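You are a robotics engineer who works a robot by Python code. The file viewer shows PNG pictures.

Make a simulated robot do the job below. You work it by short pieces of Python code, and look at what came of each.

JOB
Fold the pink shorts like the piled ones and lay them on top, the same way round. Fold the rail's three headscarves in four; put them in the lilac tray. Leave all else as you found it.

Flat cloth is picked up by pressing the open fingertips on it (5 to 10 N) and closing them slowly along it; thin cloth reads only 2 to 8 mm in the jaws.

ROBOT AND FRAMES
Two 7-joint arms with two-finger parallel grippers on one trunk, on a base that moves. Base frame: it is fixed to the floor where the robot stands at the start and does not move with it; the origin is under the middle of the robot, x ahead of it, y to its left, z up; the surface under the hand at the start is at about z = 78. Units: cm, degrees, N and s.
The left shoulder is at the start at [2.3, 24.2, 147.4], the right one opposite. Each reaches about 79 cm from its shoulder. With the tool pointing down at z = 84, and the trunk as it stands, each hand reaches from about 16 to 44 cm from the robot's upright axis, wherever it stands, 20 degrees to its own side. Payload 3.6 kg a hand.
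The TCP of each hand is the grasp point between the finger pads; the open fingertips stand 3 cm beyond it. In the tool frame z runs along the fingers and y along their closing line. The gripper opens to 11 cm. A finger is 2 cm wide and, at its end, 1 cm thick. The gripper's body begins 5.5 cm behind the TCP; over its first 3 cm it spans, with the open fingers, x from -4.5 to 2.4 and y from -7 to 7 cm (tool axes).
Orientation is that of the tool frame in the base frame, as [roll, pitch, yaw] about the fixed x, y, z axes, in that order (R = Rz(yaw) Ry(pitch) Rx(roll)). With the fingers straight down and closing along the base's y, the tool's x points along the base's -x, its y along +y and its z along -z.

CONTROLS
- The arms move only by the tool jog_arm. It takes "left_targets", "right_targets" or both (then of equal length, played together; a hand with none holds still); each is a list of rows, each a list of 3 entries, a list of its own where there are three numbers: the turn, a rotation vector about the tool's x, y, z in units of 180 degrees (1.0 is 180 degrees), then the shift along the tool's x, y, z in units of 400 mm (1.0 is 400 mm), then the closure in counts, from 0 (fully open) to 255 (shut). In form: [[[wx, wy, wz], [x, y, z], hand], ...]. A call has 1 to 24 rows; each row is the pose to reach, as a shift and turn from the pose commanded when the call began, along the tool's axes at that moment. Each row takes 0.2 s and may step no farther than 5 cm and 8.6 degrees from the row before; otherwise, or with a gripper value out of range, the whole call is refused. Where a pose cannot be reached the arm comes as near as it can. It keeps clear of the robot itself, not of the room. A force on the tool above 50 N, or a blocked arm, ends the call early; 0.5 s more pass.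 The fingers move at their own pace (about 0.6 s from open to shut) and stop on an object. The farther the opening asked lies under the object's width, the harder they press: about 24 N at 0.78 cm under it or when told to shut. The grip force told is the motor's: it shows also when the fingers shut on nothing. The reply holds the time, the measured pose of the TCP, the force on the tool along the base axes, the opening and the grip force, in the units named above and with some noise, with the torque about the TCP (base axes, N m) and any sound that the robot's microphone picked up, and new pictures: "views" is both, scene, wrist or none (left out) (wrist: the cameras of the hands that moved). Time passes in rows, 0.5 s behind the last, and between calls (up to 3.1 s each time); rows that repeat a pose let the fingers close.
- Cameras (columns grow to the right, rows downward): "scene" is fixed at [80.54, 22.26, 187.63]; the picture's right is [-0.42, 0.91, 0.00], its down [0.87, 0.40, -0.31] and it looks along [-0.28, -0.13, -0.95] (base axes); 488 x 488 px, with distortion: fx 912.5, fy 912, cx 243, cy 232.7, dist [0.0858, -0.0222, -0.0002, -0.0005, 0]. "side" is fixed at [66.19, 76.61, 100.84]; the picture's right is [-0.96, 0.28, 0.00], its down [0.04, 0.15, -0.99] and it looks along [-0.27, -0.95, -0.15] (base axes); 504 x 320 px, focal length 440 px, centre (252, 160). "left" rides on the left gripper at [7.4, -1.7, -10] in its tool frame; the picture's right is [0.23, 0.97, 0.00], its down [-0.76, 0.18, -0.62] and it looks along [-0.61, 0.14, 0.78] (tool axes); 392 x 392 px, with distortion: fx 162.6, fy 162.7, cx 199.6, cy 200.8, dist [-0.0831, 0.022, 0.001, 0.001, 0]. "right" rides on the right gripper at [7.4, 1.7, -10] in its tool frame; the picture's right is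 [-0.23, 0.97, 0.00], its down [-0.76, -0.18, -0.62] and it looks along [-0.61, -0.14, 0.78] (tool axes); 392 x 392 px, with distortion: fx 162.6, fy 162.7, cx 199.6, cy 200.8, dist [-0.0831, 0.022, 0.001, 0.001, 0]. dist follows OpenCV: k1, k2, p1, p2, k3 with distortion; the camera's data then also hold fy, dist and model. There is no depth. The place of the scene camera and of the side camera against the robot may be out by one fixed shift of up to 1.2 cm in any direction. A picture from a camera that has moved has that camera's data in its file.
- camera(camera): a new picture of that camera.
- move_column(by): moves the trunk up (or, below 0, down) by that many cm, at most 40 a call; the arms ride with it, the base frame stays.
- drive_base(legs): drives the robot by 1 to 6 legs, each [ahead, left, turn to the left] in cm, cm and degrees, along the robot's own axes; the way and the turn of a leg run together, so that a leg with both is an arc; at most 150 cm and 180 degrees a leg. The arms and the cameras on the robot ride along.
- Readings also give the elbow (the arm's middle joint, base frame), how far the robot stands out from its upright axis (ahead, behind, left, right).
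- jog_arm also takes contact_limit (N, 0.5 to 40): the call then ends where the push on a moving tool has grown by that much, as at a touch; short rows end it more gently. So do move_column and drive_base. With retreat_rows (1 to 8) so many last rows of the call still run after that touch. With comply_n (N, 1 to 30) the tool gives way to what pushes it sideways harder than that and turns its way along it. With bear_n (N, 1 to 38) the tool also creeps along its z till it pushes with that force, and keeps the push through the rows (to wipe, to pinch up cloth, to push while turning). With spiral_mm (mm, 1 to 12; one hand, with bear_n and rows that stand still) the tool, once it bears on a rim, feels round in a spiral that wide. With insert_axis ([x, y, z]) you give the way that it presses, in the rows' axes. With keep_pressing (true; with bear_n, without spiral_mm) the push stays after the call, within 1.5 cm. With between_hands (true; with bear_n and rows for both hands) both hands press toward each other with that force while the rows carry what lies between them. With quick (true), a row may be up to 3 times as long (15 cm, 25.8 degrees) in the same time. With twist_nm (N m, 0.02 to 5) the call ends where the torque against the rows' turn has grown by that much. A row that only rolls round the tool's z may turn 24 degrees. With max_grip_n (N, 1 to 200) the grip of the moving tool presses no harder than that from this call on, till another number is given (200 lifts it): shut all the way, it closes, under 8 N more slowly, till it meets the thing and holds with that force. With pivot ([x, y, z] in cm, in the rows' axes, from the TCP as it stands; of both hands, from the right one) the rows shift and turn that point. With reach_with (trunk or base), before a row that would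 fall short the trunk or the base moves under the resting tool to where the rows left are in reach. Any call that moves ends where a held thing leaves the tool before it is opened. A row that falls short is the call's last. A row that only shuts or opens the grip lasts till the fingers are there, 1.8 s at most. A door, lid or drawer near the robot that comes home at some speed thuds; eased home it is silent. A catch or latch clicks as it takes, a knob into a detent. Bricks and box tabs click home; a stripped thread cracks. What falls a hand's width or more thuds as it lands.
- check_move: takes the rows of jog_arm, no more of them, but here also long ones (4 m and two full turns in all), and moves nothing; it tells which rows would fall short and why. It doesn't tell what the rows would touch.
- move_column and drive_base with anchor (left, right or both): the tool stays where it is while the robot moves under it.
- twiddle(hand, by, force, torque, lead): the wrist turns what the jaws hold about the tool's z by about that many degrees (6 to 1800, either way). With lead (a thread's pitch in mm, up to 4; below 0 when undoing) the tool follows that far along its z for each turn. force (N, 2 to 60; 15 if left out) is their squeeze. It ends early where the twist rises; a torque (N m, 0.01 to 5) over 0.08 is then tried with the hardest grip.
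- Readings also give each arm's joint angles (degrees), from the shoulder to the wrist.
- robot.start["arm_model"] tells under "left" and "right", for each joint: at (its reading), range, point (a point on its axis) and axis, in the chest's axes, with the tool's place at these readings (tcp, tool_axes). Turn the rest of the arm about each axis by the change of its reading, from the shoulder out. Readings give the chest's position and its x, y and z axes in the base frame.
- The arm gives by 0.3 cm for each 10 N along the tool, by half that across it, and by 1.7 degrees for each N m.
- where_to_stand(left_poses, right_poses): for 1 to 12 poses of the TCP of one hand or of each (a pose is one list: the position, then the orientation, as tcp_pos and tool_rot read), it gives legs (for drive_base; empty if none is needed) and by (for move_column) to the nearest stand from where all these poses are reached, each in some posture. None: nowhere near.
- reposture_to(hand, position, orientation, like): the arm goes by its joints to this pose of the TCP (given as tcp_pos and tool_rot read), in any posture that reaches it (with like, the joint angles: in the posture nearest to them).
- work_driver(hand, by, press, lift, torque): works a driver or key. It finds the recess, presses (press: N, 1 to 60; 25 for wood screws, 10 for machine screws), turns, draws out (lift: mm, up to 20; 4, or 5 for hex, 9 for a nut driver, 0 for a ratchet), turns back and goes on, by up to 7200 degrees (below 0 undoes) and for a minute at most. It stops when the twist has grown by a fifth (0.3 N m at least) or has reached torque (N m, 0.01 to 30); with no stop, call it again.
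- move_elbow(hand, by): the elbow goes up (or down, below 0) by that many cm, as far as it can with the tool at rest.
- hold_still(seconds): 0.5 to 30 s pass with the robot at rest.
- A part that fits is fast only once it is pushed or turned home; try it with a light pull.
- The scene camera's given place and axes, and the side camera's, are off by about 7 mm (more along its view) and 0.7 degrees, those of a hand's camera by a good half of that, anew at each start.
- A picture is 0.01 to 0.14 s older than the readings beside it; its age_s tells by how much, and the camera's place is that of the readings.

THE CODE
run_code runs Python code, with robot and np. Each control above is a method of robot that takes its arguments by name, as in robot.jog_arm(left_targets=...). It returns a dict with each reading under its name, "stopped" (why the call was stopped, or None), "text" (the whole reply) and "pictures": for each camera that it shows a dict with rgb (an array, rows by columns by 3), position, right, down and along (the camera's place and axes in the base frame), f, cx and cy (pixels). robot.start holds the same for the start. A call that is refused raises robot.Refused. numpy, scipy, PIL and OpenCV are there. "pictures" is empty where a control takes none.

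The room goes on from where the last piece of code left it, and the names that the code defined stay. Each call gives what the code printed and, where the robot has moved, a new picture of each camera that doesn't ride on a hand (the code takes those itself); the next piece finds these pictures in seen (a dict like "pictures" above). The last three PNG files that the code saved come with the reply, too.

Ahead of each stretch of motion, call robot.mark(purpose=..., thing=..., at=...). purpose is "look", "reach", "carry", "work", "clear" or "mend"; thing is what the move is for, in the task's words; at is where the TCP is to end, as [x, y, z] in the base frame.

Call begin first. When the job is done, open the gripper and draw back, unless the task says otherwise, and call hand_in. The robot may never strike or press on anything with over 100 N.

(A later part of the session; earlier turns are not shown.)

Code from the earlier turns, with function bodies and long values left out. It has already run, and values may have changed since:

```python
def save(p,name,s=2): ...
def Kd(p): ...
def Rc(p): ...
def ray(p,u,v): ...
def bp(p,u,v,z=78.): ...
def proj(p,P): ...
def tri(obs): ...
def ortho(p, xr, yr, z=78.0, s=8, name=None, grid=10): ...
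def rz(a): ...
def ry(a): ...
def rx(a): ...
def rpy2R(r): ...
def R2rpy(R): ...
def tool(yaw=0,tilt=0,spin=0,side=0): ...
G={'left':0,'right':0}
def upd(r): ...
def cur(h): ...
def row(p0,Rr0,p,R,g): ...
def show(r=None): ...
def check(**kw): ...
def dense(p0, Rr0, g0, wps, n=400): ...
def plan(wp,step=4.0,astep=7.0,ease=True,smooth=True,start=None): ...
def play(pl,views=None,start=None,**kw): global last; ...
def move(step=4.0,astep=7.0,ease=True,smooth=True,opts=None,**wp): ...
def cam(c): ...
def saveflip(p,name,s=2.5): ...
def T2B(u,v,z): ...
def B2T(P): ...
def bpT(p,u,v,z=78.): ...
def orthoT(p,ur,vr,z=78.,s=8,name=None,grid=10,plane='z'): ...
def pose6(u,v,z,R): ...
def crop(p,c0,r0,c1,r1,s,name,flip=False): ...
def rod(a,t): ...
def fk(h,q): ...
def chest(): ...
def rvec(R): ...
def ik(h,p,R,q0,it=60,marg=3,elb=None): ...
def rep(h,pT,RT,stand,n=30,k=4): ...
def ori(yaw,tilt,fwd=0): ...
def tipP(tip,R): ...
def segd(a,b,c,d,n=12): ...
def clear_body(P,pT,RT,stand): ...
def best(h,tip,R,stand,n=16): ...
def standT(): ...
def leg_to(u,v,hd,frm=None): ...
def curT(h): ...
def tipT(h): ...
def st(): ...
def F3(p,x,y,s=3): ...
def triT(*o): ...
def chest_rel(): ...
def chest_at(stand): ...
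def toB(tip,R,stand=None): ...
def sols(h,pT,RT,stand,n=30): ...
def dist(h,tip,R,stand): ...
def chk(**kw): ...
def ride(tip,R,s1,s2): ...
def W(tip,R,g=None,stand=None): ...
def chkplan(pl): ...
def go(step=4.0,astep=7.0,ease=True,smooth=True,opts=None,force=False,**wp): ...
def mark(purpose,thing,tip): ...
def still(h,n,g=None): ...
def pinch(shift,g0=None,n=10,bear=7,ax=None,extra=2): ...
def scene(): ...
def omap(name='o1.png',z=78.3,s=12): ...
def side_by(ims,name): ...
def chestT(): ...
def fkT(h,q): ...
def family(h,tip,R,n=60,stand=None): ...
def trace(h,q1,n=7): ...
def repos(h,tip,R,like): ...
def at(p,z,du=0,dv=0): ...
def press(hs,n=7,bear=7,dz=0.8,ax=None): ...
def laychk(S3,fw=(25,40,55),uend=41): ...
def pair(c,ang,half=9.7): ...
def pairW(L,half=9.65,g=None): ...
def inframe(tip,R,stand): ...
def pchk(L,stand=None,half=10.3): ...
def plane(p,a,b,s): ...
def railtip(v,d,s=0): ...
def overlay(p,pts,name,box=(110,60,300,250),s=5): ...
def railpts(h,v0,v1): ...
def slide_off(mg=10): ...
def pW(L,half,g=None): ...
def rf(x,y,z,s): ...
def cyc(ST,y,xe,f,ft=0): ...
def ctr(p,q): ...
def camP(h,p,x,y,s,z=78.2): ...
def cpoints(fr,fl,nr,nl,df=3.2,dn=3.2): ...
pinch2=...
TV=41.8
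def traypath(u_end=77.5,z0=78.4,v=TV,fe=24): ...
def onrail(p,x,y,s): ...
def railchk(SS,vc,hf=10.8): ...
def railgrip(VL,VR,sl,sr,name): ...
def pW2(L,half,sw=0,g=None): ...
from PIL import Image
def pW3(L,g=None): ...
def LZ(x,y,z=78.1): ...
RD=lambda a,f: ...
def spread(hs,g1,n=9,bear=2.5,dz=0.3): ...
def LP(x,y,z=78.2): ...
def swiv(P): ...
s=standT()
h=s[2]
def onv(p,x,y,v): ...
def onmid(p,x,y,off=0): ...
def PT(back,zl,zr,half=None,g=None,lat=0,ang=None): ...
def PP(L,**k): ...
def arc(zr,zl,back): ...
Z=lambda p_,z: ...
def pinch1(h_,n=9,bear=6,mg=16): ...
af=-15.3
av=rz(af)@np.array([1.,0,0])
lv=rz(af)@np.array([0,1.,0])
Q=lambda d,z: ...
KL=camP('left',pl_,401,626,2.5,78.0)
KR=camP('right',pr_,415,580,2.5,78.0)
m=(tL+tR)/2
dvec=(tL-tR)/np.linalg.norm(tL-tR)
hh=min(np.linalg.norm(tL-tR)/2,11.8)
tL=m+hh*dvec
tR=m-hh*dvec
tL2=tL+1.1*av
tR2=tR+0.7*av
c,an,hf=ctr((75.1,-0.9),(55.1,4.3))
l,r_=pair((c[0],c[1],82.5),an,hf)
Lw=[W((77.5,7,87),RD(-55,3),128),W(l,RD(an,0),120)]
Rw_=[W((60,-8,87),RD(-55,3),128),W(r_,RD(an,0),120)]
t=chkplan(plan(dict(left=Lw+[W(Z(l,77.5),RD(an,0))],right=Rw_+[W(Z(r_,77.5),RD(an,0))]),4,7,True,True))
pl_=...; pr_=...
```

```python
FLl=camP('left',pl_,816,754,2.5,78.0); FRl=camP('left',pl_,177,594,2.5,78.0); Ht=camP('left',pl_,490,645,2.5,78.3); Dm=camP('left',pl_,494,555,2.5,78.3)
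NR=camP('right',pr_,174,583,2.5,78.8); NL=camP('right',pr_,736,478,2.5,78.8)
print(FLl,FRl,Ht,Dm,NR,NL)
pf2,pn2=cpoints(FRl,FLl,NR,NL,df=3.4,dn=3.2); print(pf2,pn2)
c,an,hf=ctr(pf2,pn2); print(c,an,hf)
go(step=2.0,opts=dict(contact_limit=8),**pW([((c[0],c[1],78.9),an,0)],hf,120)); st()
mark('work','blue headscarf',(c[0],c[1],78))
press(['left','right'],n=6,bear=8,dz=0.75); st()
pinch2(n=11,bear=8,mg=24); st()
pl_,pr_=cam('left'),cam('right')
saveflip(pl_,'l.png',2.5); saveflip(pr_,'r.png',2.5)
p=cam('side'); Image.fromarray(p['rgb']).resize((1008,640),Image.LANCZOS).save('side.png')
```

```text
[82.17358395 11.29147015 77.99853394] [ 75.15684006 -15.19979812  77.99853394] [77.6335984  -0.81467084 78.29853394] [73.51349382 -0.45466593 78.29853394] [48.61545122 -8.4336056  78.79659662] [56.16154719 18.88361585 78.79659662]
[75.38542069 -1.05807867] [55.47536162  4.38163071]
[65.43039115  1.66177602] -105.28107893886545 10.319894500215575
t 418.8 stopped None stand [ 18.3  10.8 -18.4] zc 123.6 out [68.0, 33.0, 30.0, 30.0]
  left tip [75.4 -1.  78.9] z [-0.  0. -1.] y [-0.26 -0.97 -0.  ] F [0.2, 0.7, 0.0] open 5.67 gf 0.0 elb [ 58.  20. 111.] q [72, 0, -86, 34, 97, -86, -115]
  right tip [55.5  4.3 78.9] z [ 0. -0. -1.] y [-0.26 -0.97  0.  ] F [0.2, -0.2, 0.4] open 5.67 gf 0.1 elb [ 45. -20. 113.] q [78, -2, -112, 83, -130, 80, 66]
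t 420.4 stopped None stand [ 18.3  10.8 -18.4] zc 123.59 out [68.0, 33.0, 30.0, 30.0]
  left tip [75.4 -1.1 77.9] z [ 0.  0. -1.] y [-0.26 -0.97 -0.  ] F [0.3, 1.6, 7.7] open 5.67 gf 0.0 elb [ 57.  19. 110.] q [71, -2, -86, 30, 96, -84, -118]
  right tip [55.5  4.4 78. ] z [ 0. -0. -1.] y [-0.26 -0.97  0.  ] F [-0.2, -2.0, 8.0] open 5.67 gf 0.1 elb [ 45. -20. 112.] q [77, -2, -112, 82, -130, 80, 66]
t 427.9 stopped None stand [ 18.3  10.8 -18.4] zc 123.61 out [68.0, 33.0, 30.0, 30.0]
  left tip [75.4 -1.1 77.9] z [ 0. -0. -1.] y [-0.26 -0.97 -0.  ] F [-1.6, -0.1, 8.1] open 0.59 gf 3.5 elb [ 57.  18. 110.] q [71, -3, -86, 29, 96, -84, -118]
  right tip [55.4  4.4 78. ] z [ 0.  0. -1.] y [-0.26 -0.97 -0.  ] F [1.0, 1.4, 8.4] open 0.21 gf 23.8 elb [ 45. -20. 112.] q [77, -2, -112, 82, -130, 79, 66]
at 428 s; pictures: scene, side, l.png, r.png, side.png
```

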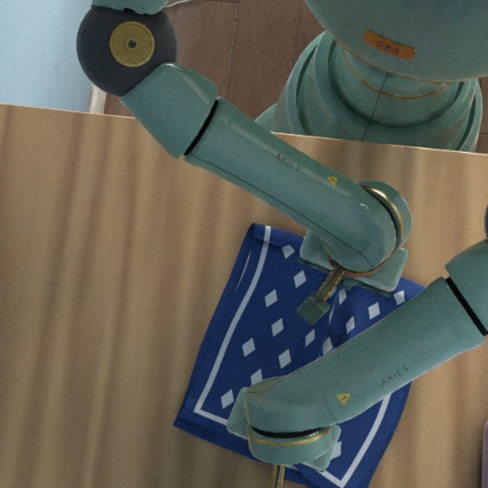

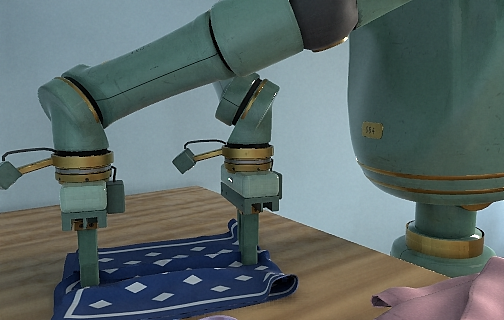

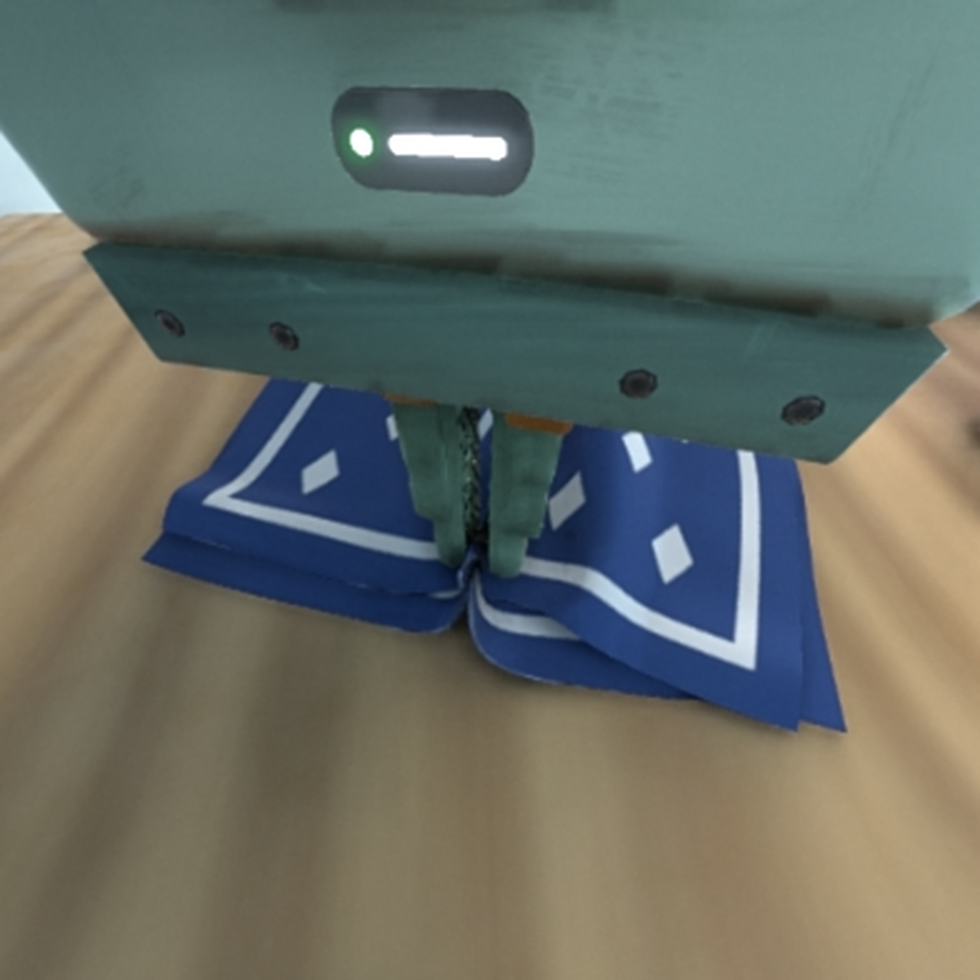

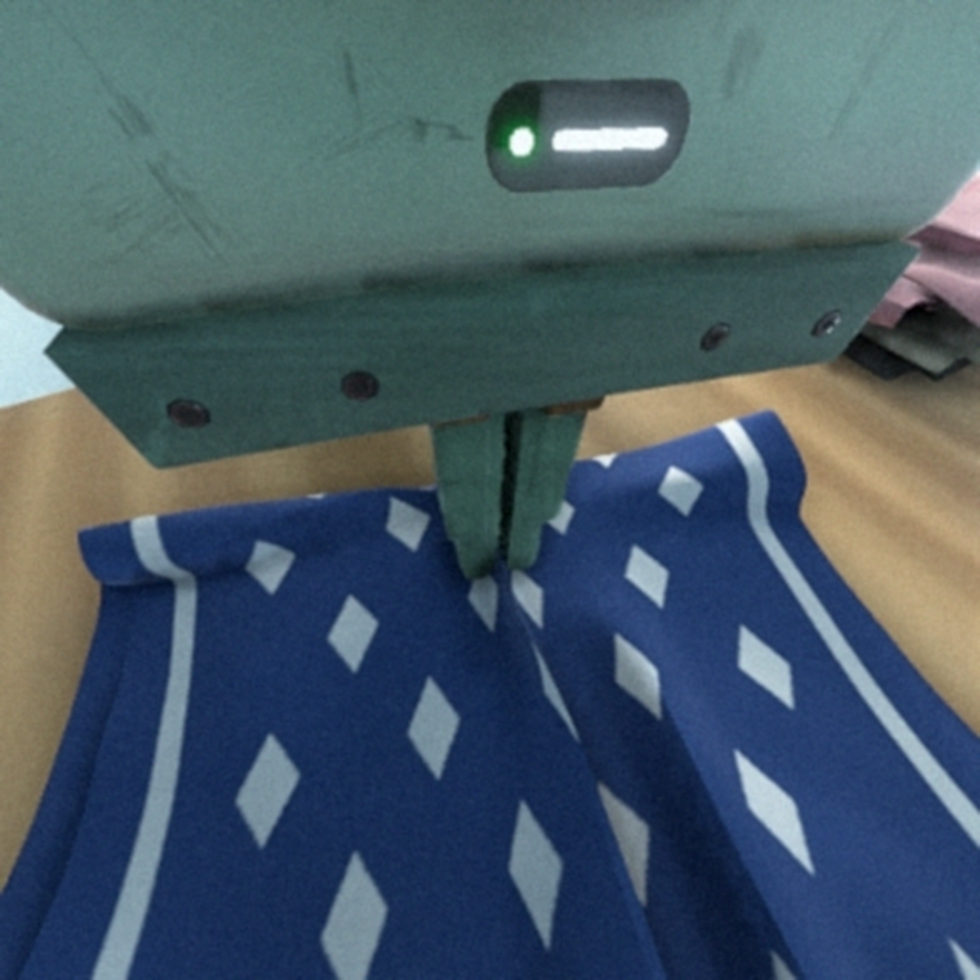

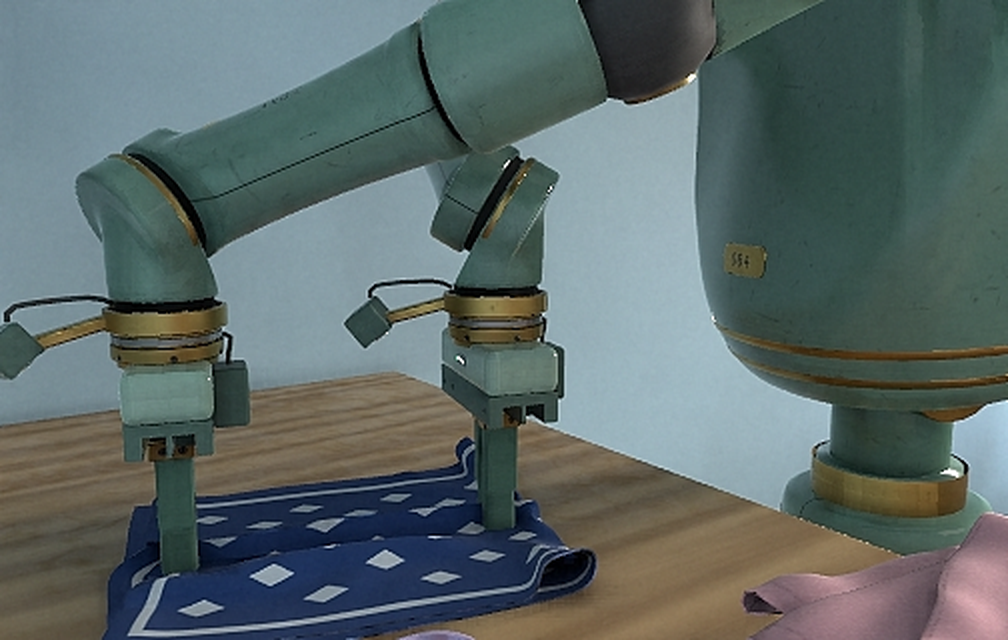

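```python
r=upd(robot.jog_arm(left_targets=still('left',3,255),max_grip_n=200)); st(); print(r['text'][:600])
pl_=cam('left'); 
a=np.mean([cam('left')['rgb'].astype(float) for i in range(4)],0).astype(np.uint8)[::-1,::-1]
Image.fromarray(np.ascontiguousarray(a)).crop((140,180,260,290)).resize((960,880),Image.LANCZOS).save('l.png')
```

```text
t 428.6 stopped None stand [ 18.3  10.8 -18.4] zc 123.61 out [68.0, 33.0, 30.0, 30.0]
  left tip [75.4 -1.1 77.9] z [ 0. -0. -1.] y [-0.26 -0.97 -0.  ] F [-1.6, 0.0, 8.1] open 0.59 gf 4.0 elb [ 57.  18. 110.] q [71, -3, -86, 29, 96, -84, -118]
  right tip [55.4  4.4 78. ] z [ 0.  0. -1.] y [-0.26 -0.97 -0.  ] F [1.2, 1.4, 8.1] open 0.21 gf 24.1 elb [ 45. -20. 112.] q [77, -2, -112, 82, -130, 79, 66]
time: 428.6
left_tcp_pos: [71.96, 22.48, 80.86]
left_tool_rot: [-180.0, -0.1, 3.2]
left_wrist_force: [-1.6, 0.0, 8.1]
left_mean force: [-1.57, -0.05, 8.02]
left_ft_torque: [-0.07, 0.03, 0.0]
left_opening: 0.59
left_finger_force: 4.0
left_joint angles: [70.6, -2.8, -85.6, 29.3, 96.3, -83.8, -118.4]
left_elbow: [48.2, 35.29, 110.31]
right_tcp_pos: [51.29, 21.51, 80.99]
right_tool_rot: [-179.9, -0.1, 3.1]
right_wrist_force: [1.2, 1.4, 8.1]
right_mean force: [1.04, 1.5, 8.29]
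right_ft_torque: [0.05, 0.03, 0.01]
right_opening: 0.21
right_finger_force: 24.1
right_joint angles: [76.6, -2.2, -112.1, 8
at 429 s; pictures: scene, side, l.png
```

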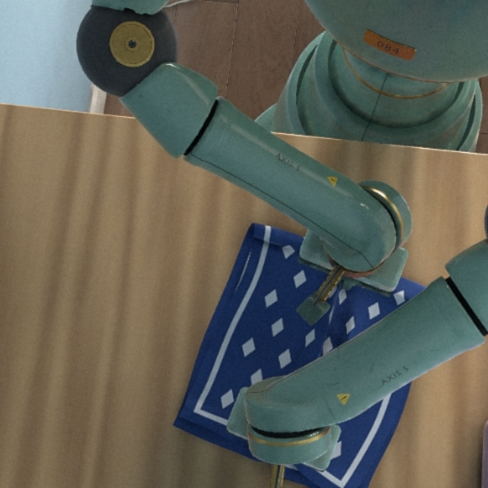

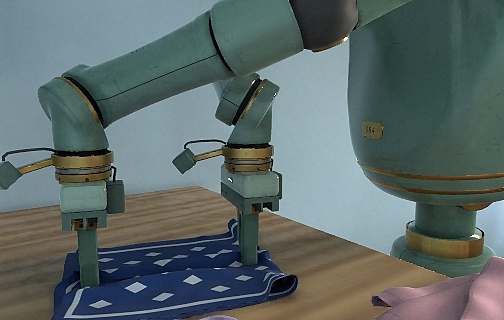

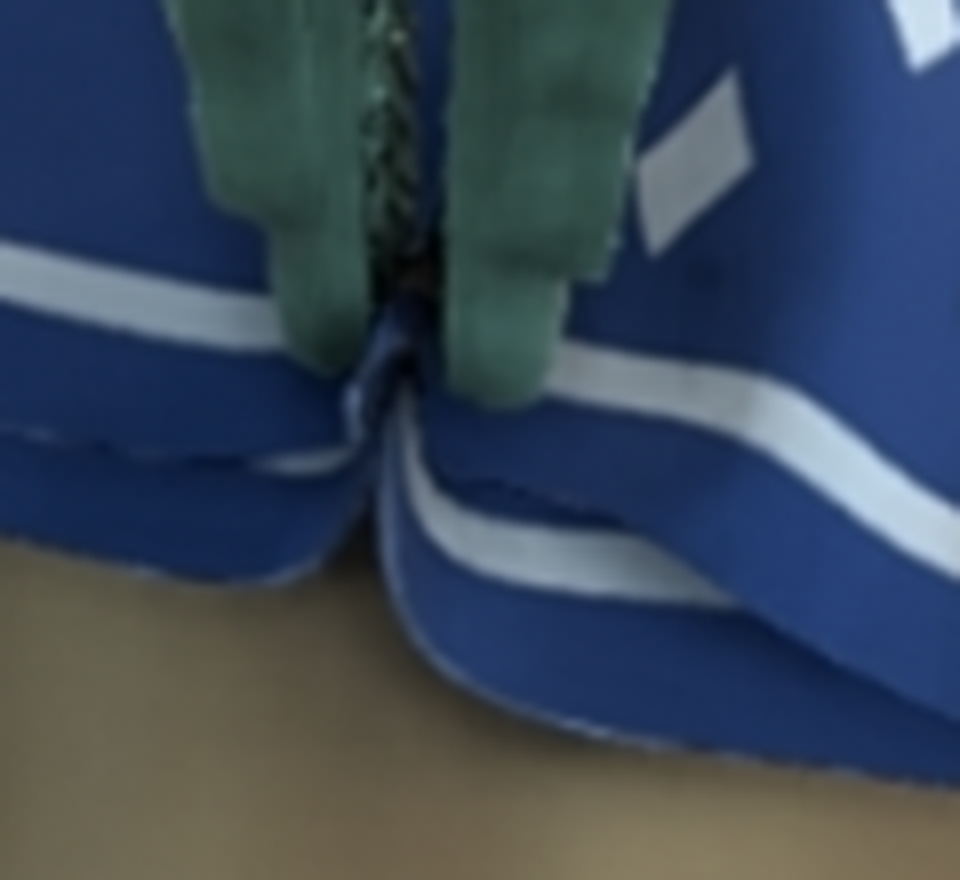

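```python
r=upd(robot.jog_arm(left_targets=[[[0,0,0],[0,0,0],232],[[0,0,0],[0,0,0],255],[[0,0,0],[0,0,0],255]])); G['left']=255; st()
a=np.mean([cam('left')['rgb'].astype(float) for i in range(4)],0).astype(np.uint8)[::-1,::-1]
Image.fromarray(np.ascontiguousarray(a)).crop((140,180,260,290)).resize((960,880),Image.LANCZOS).save('l.png')
```

```text
t 430.9 stopped None stand [ 18.3  10.8 -18.4] zc 123.61 out [68.0, 33.0, 30.0, 30.0]
  left tip [75.4 -1.2 77.9] z [-0.  0. -1.] y [-0.26 -0.97 -0.  ] F [-0.6, 0.1, 0.8] open 0.34 gf 24.4 elb [ 57.  18. 110.] q [71, -3, -85, 29, 96, -84, -118]
  right tip [55.5  4.4 78. ] z [ 0.  0. -1.] y [-0.26 -0.97 -0.  ] F [0.1, 1.2, 8.7] open 0.21 gf 24.1 elb [ 45. -20. 112.] q [77, -2, -112, 82, -130, 79, 66]
at 431 s; pictures: scene, side, l.png
```

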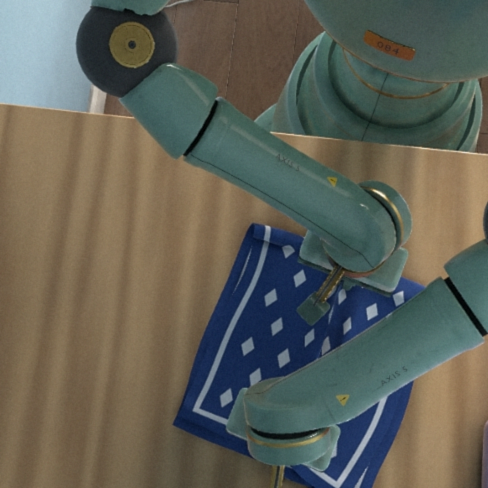

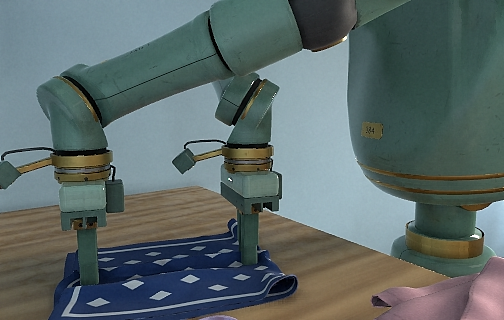

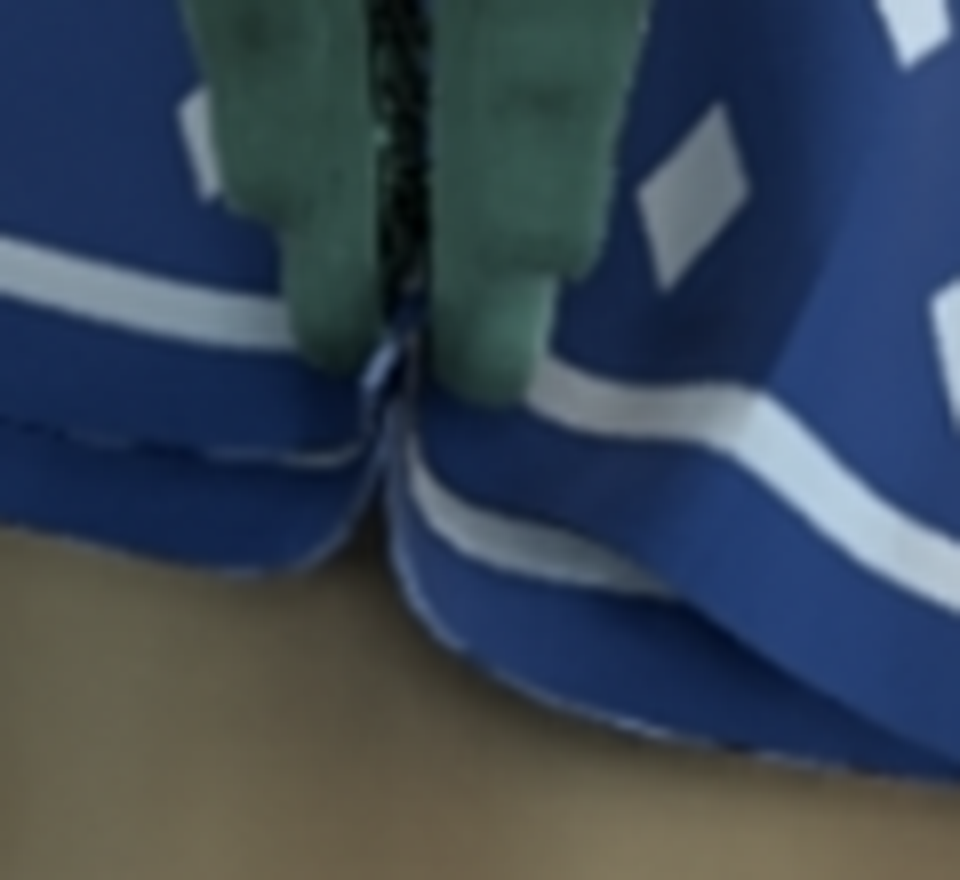

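```python
mark('work','blue headscarf',(c[0],c[1],93))
go(step=1.2,**pW([((c[0],c[1],81.3),an,0)],hf-0.05)); st()
pl_,pr_=cam('left'),cam('right')
saveflip(pl_,'l.png',2.5)
a=np.mean([cam('side')['rgb'].astype(float) for i in range(3)],0).astype(np.uint8)
Image.fromarray(np.ascontiguousarray(a)).crop((35,190,315,320)).resize((1260,585),Image.LANCZOS).save('side.png')
```

```text
t 432.0 stopped None stand [ 18.3  10.8 -18.4] zc 123.59 out [68.0, 33.0, 30.0, 30.0]
  left tip [75.3 -0.8 80.9] z [-0.   -0.01 -1.  ] y [-0.27 -0.96  0.01] F [0.1, 0.4, 0.0] open 0.34 gf 23.9 elb [ 59.  22. 111.] q [73, 4, -85, 43, 98, -89, -110]
  right tip [55.5  4.4 81. ] z [-0. -0. -1.] y [-0.26 -0.97  0.  ] F [0.0, 0.1, 0.2] open 0.21 gf 23.4 elb [ 46. -21. 114.] q [80, -1, -111, 86, -129, 82, 66]
at 432 s; pictures: scene, side, l.png, side.png
```

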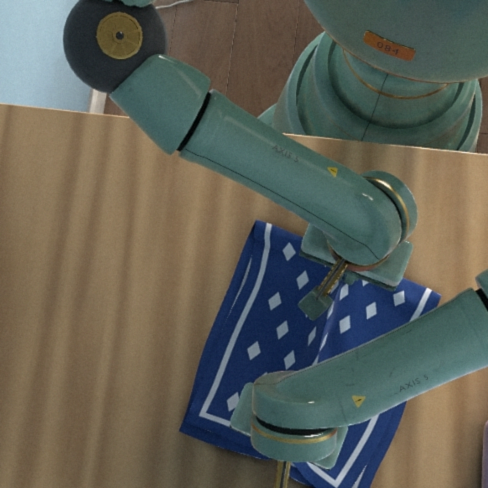

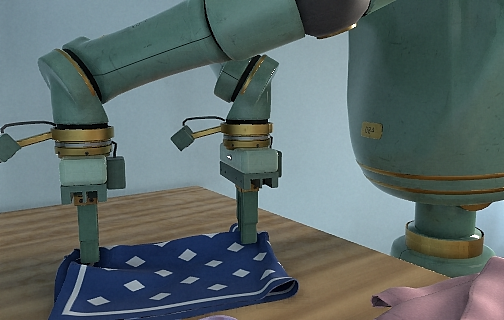

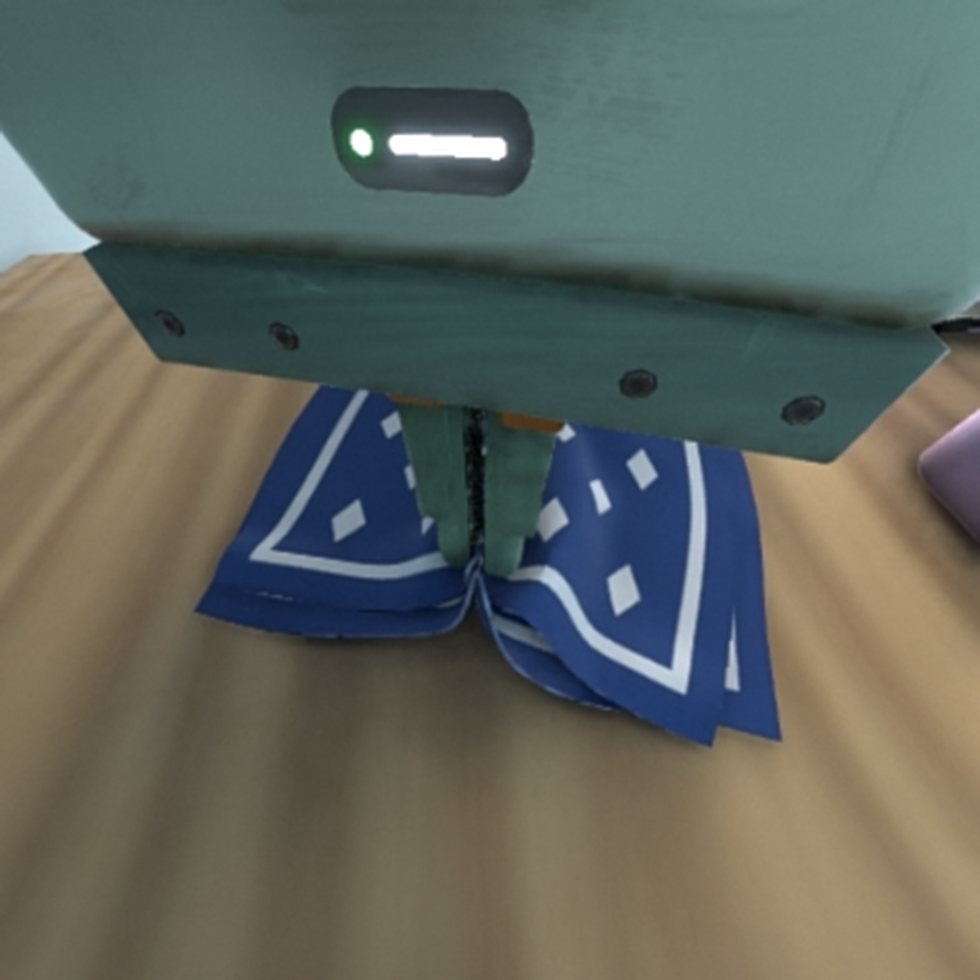

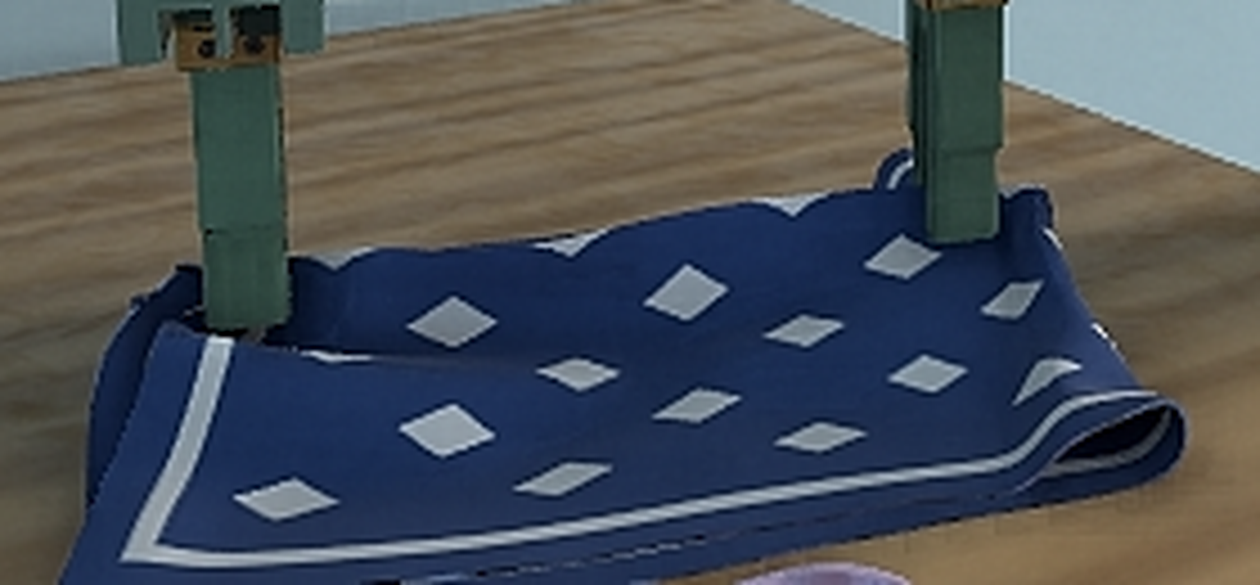

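```python
go(step=1.8,**pW([((c[0]-0.7,c[1]+0.2,93.5),an,0)],hf-0.05)); st()
pl_,pr_=cam('left'),cam('right')
saveflip(pl_,'l.png',2); saveflip(pr_,'r.png',2)
p=cam('side'); Image.fromarray(p['rgb']).resize((1008,640),Image.LANCZOS).save('side.png')
```

```text
t 434.7 stopped None stand [ 18.3  10.8 -18.4] zc 123.56 out [67.0, 33.0, 34.0, 30.0]
  left tip [74.6 -0.9 93.5] z [ 0.01  0.   -1.  ] y [-0.27 -0.96 -0.  ] F [-0.2, 0.2, 0.0] open 0.34 gf 24.3 elb [ 62.  25. 117.] q [84, 11, -84, 63, 111, -106, -92]
  right tip [54.8  4.6 93.5] z [-0. -0. -1.] y [-0.26 -0.97  0.  ] F [0.4, -0.4, -0.2] open 0.21 gf 24.1 elb [ 47. -22. 122.] q [94, 2, -103, 99, -122, 93, 67]
at 435 s; pictures: scene, side, l.png, r.png, side.png
```

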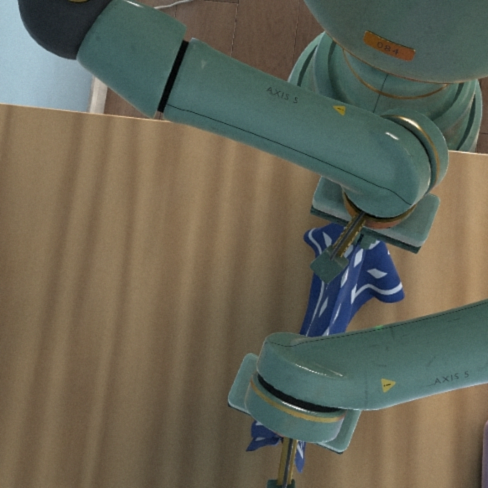

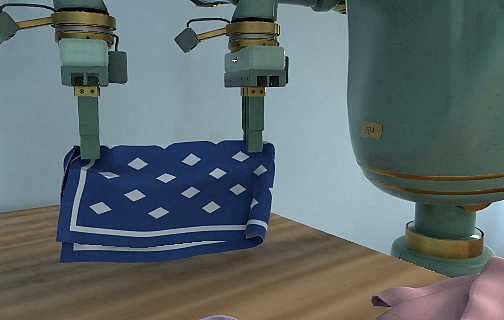

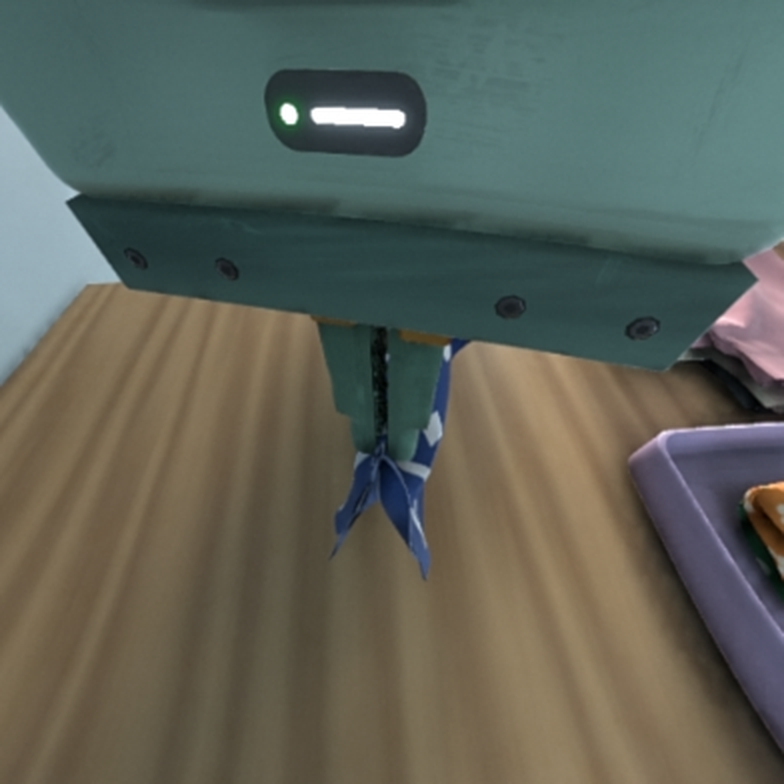

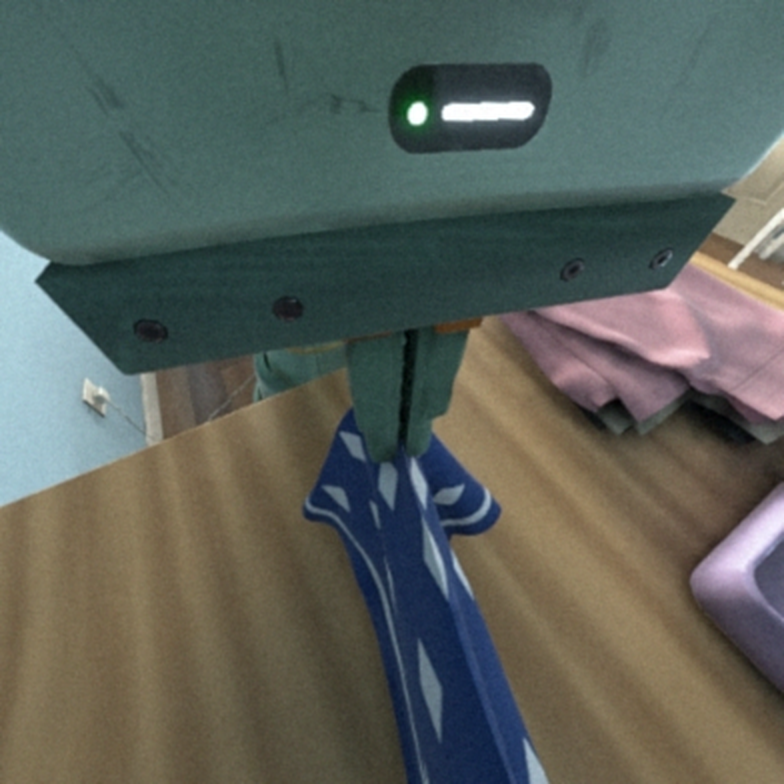

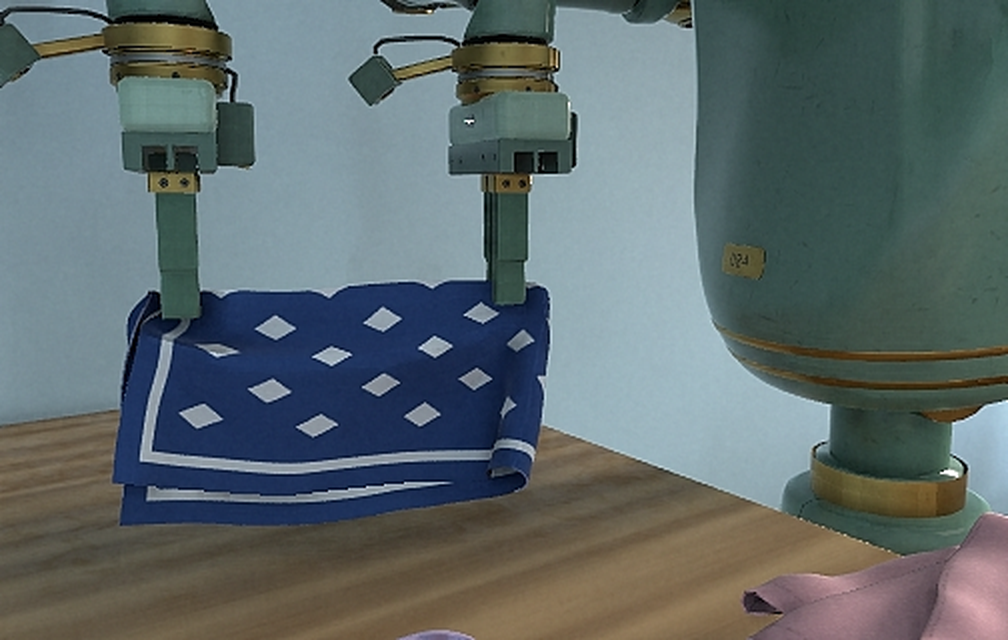

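```python
mark('carry','blue headscarf',(76.5,TV,83))
hf2=hf-0.1
go(step=3.5,astep=6,**pW([(rf(49,5,98.5,s),(an+h)/2,10),(rf(53,2,101,s),h,32)],hf2)); st()
pl_,pr_=cam('left'),cam('right')
saveflip(pr_,'r.png',2); 
p=cam('scene'); Image.fromarray(p['rgb']).crop((130,250,488,488)).resize((1074,714),Image.LANCZOS).save('sc.png')
a=np.mean([cam('side')['rgb'].astype(float) for i in range(3)],0).astype(np.uint8)
Image.fromarray(a).crop((60,60,260,260)).resize((1000,1000),Image.LANCZOS).save('side.png')
```

```text
t 439.6 stopped None stand [ 18.3  10.8 -18.4] zc 123.57 out [54.0, 33.0, 46.0, 40.0]
  left tip [ 72.4   5.6 101. ] z [ 0.5  -0.17 -0.85] y [ 0.81 -0.27  0.52] F [0.3, 0.3, -0.1] open 0.34 gf 23.8 elb [ 62.  38. 121.] q [92, 36, -92, 114, 84, -98, 22]
  right tip [ 65.9 -13.8 101. ] z [ 0.5  -0.17 -0.85] y [ 0.8  -0.27  0.53] F [0.4, 0.7, 0.7] open 0.21 gf 23.9 elb [ 41. -32. 133.] q [118, 20, -122, 111, -135, 73, -10]
at 440 s; pictures: scene, side, r.png, sc.png, side.png
```

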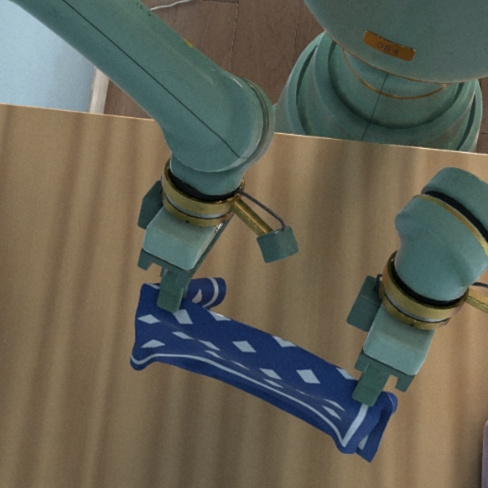

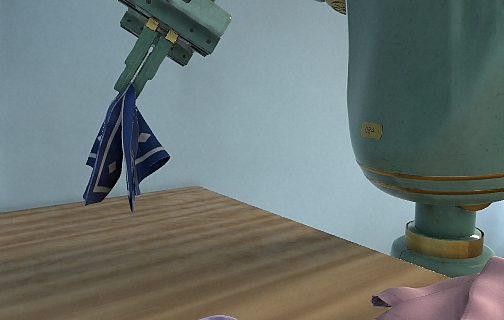

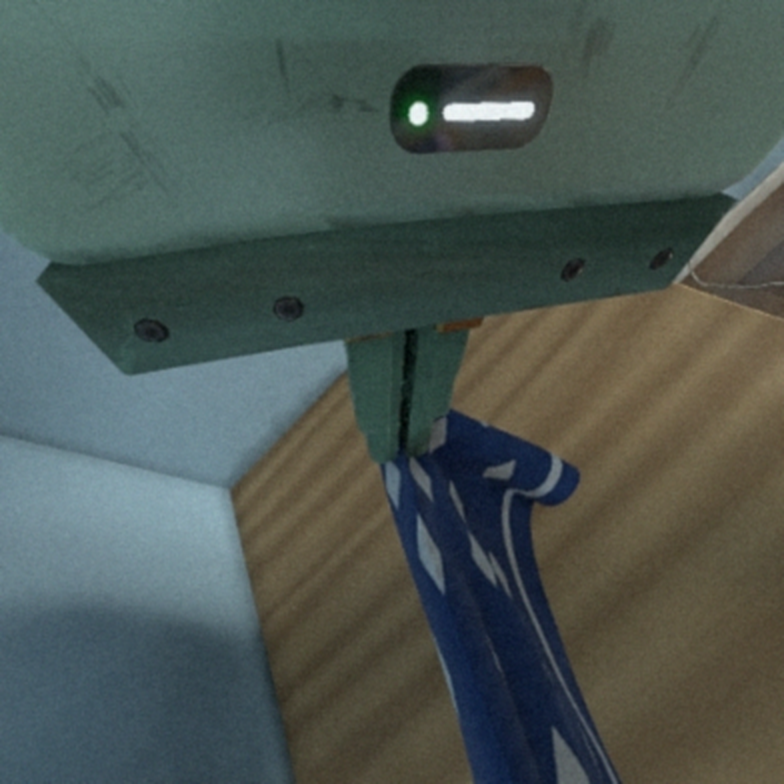

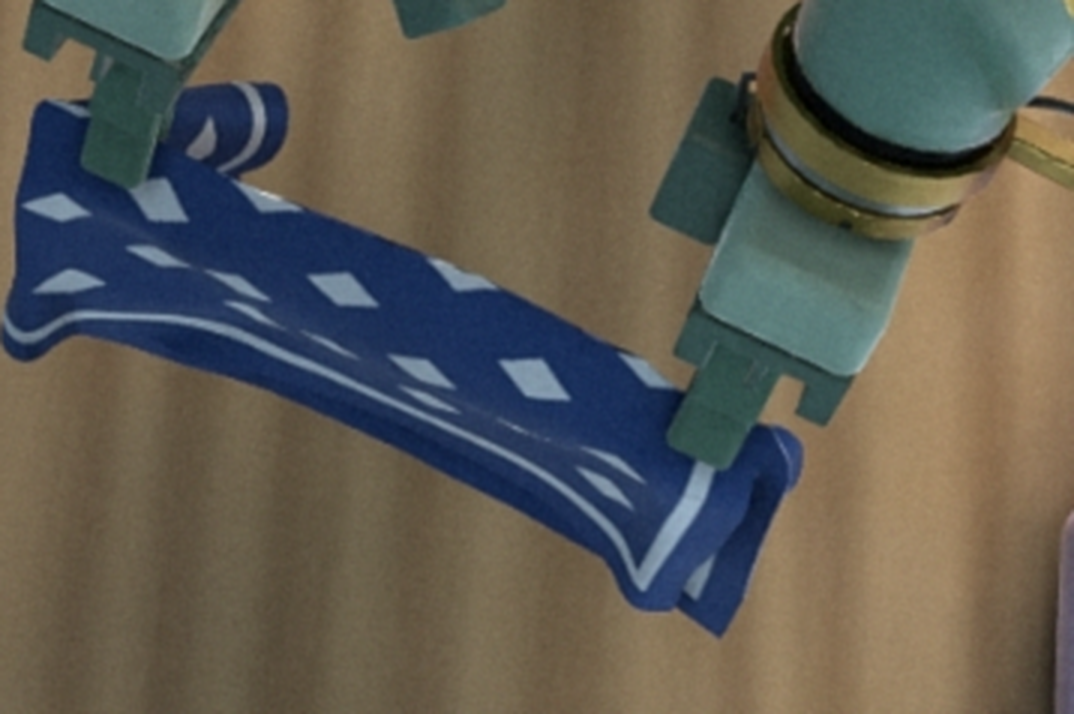

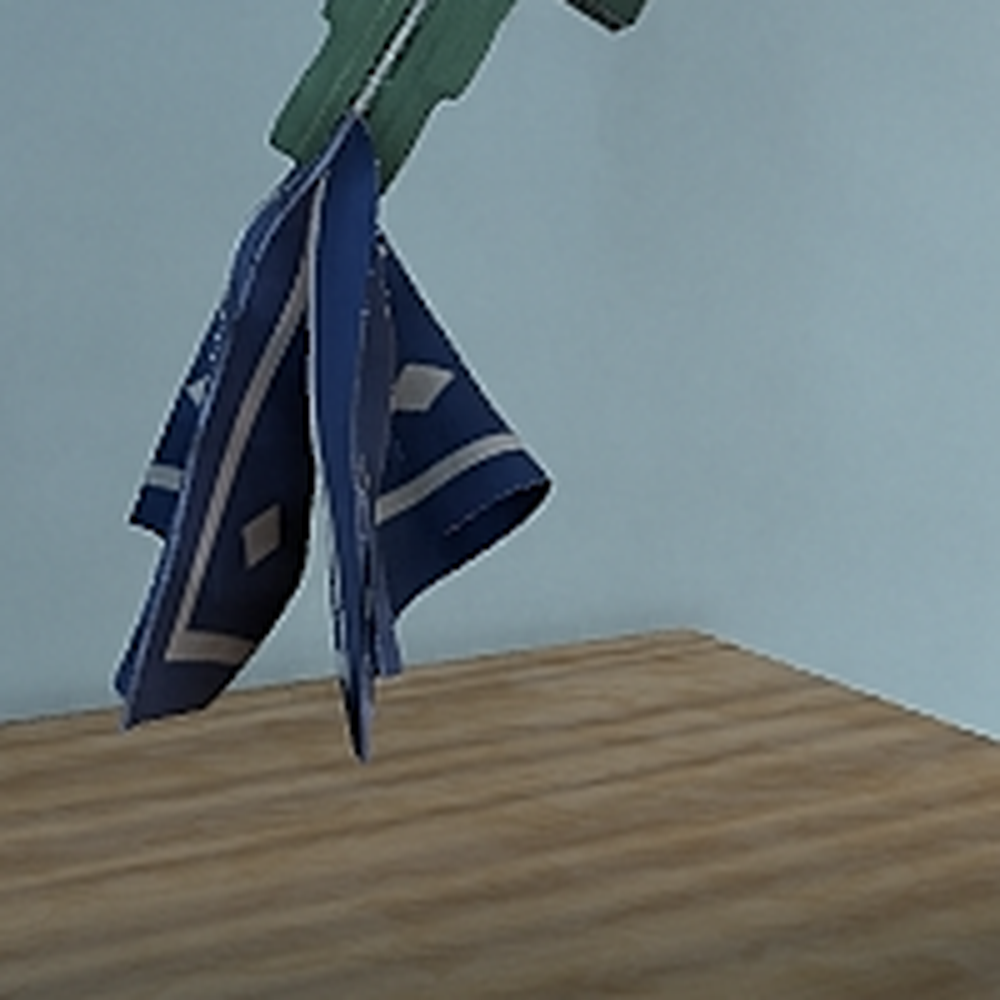

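```python
STR2=(19,40.5,0); TV2=42.0
B1=[((71.8,TV2,96),0,3)]
B2=[((72.2,TV2,93),0,0),((74.5,TV2,91.8),0,0),((78.5,TV2,90.5),0,6)]
B3=[((83,TV2,87),0,18),((86.8,TV2,83.6),0,28)]
t=pchk(B1+B2+B3+[((87.5,TV2,86),0,30),((84,TV2,95),0,30)],STR2,hf2); print(t)
if 'every row' in t:
    upd(robot.drive_base(legs=[leg_to(*STR2)])); st()
    go(step=2.0,astep=6,**pW(B1,hf2)); st()
    pl_,pr_=cam('left'),cam('right')
    saveflip(pl_,'l.png',2.5); saveflip(pr_,'r.png',2.5)
    p=cam('side'); Image.fromarray(p['rgb']).resize((1008,640),Image.LANCZOS).save('side.png')
```

```text
every row is in reach
t 442.7 stopped None stand [19.1 40.3  0.8] zc 123.57 out [54.0, 32.0, 46.0, 40.0]
  left tip [ 71.6  53.7 101. ] z [ 0.53  0.   -0.85] y [0.85 0.01 0.53] F [0.1, 0.3, -0.3] open 0.34 gf 24.0 elb [ 51.  81. 121.] q [92, 36, -92, 115, 83, -98, 22]
  right tip [ 71.7  33.2 101. ] z [ 0.53 -0.   -0.85] y [0.85 0.01 0.53] F [0.2, 0.6, 0.7] open 0.21 gf 24.1 elb [ 54.   8. 133.] q [118, 20, -122, 111, -135, 73, -10]
t 445.4 stopped None stand [19.1 40.2  0.8] zc 123.58 out [58.0, 32.0, 41.0, 39.0]
  left tip [71.9 52.2 96. ] z [ 0.05 -0.   -1.  ] y [ 1.   -0.    0.05] F [0.2, 0.2, 0.2] open 0.32 gf 24.1 elb [ 54.  76. 120.] q [90, 25, -91, 86, 114, -102, 2]
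  right tip [71.9 31.7 96. ] z [ 0.05  0.   -1.  ] y [1.   0.   0.05] F [0.6, 0.1, 0.0] open 0.21 gf 24.4 elb [ 55.   9. 128.] q [108, 18, -118, 85, -100, 78, -49]
at 446 s; pictures: scene, side, l.png, r.png, side.png
```

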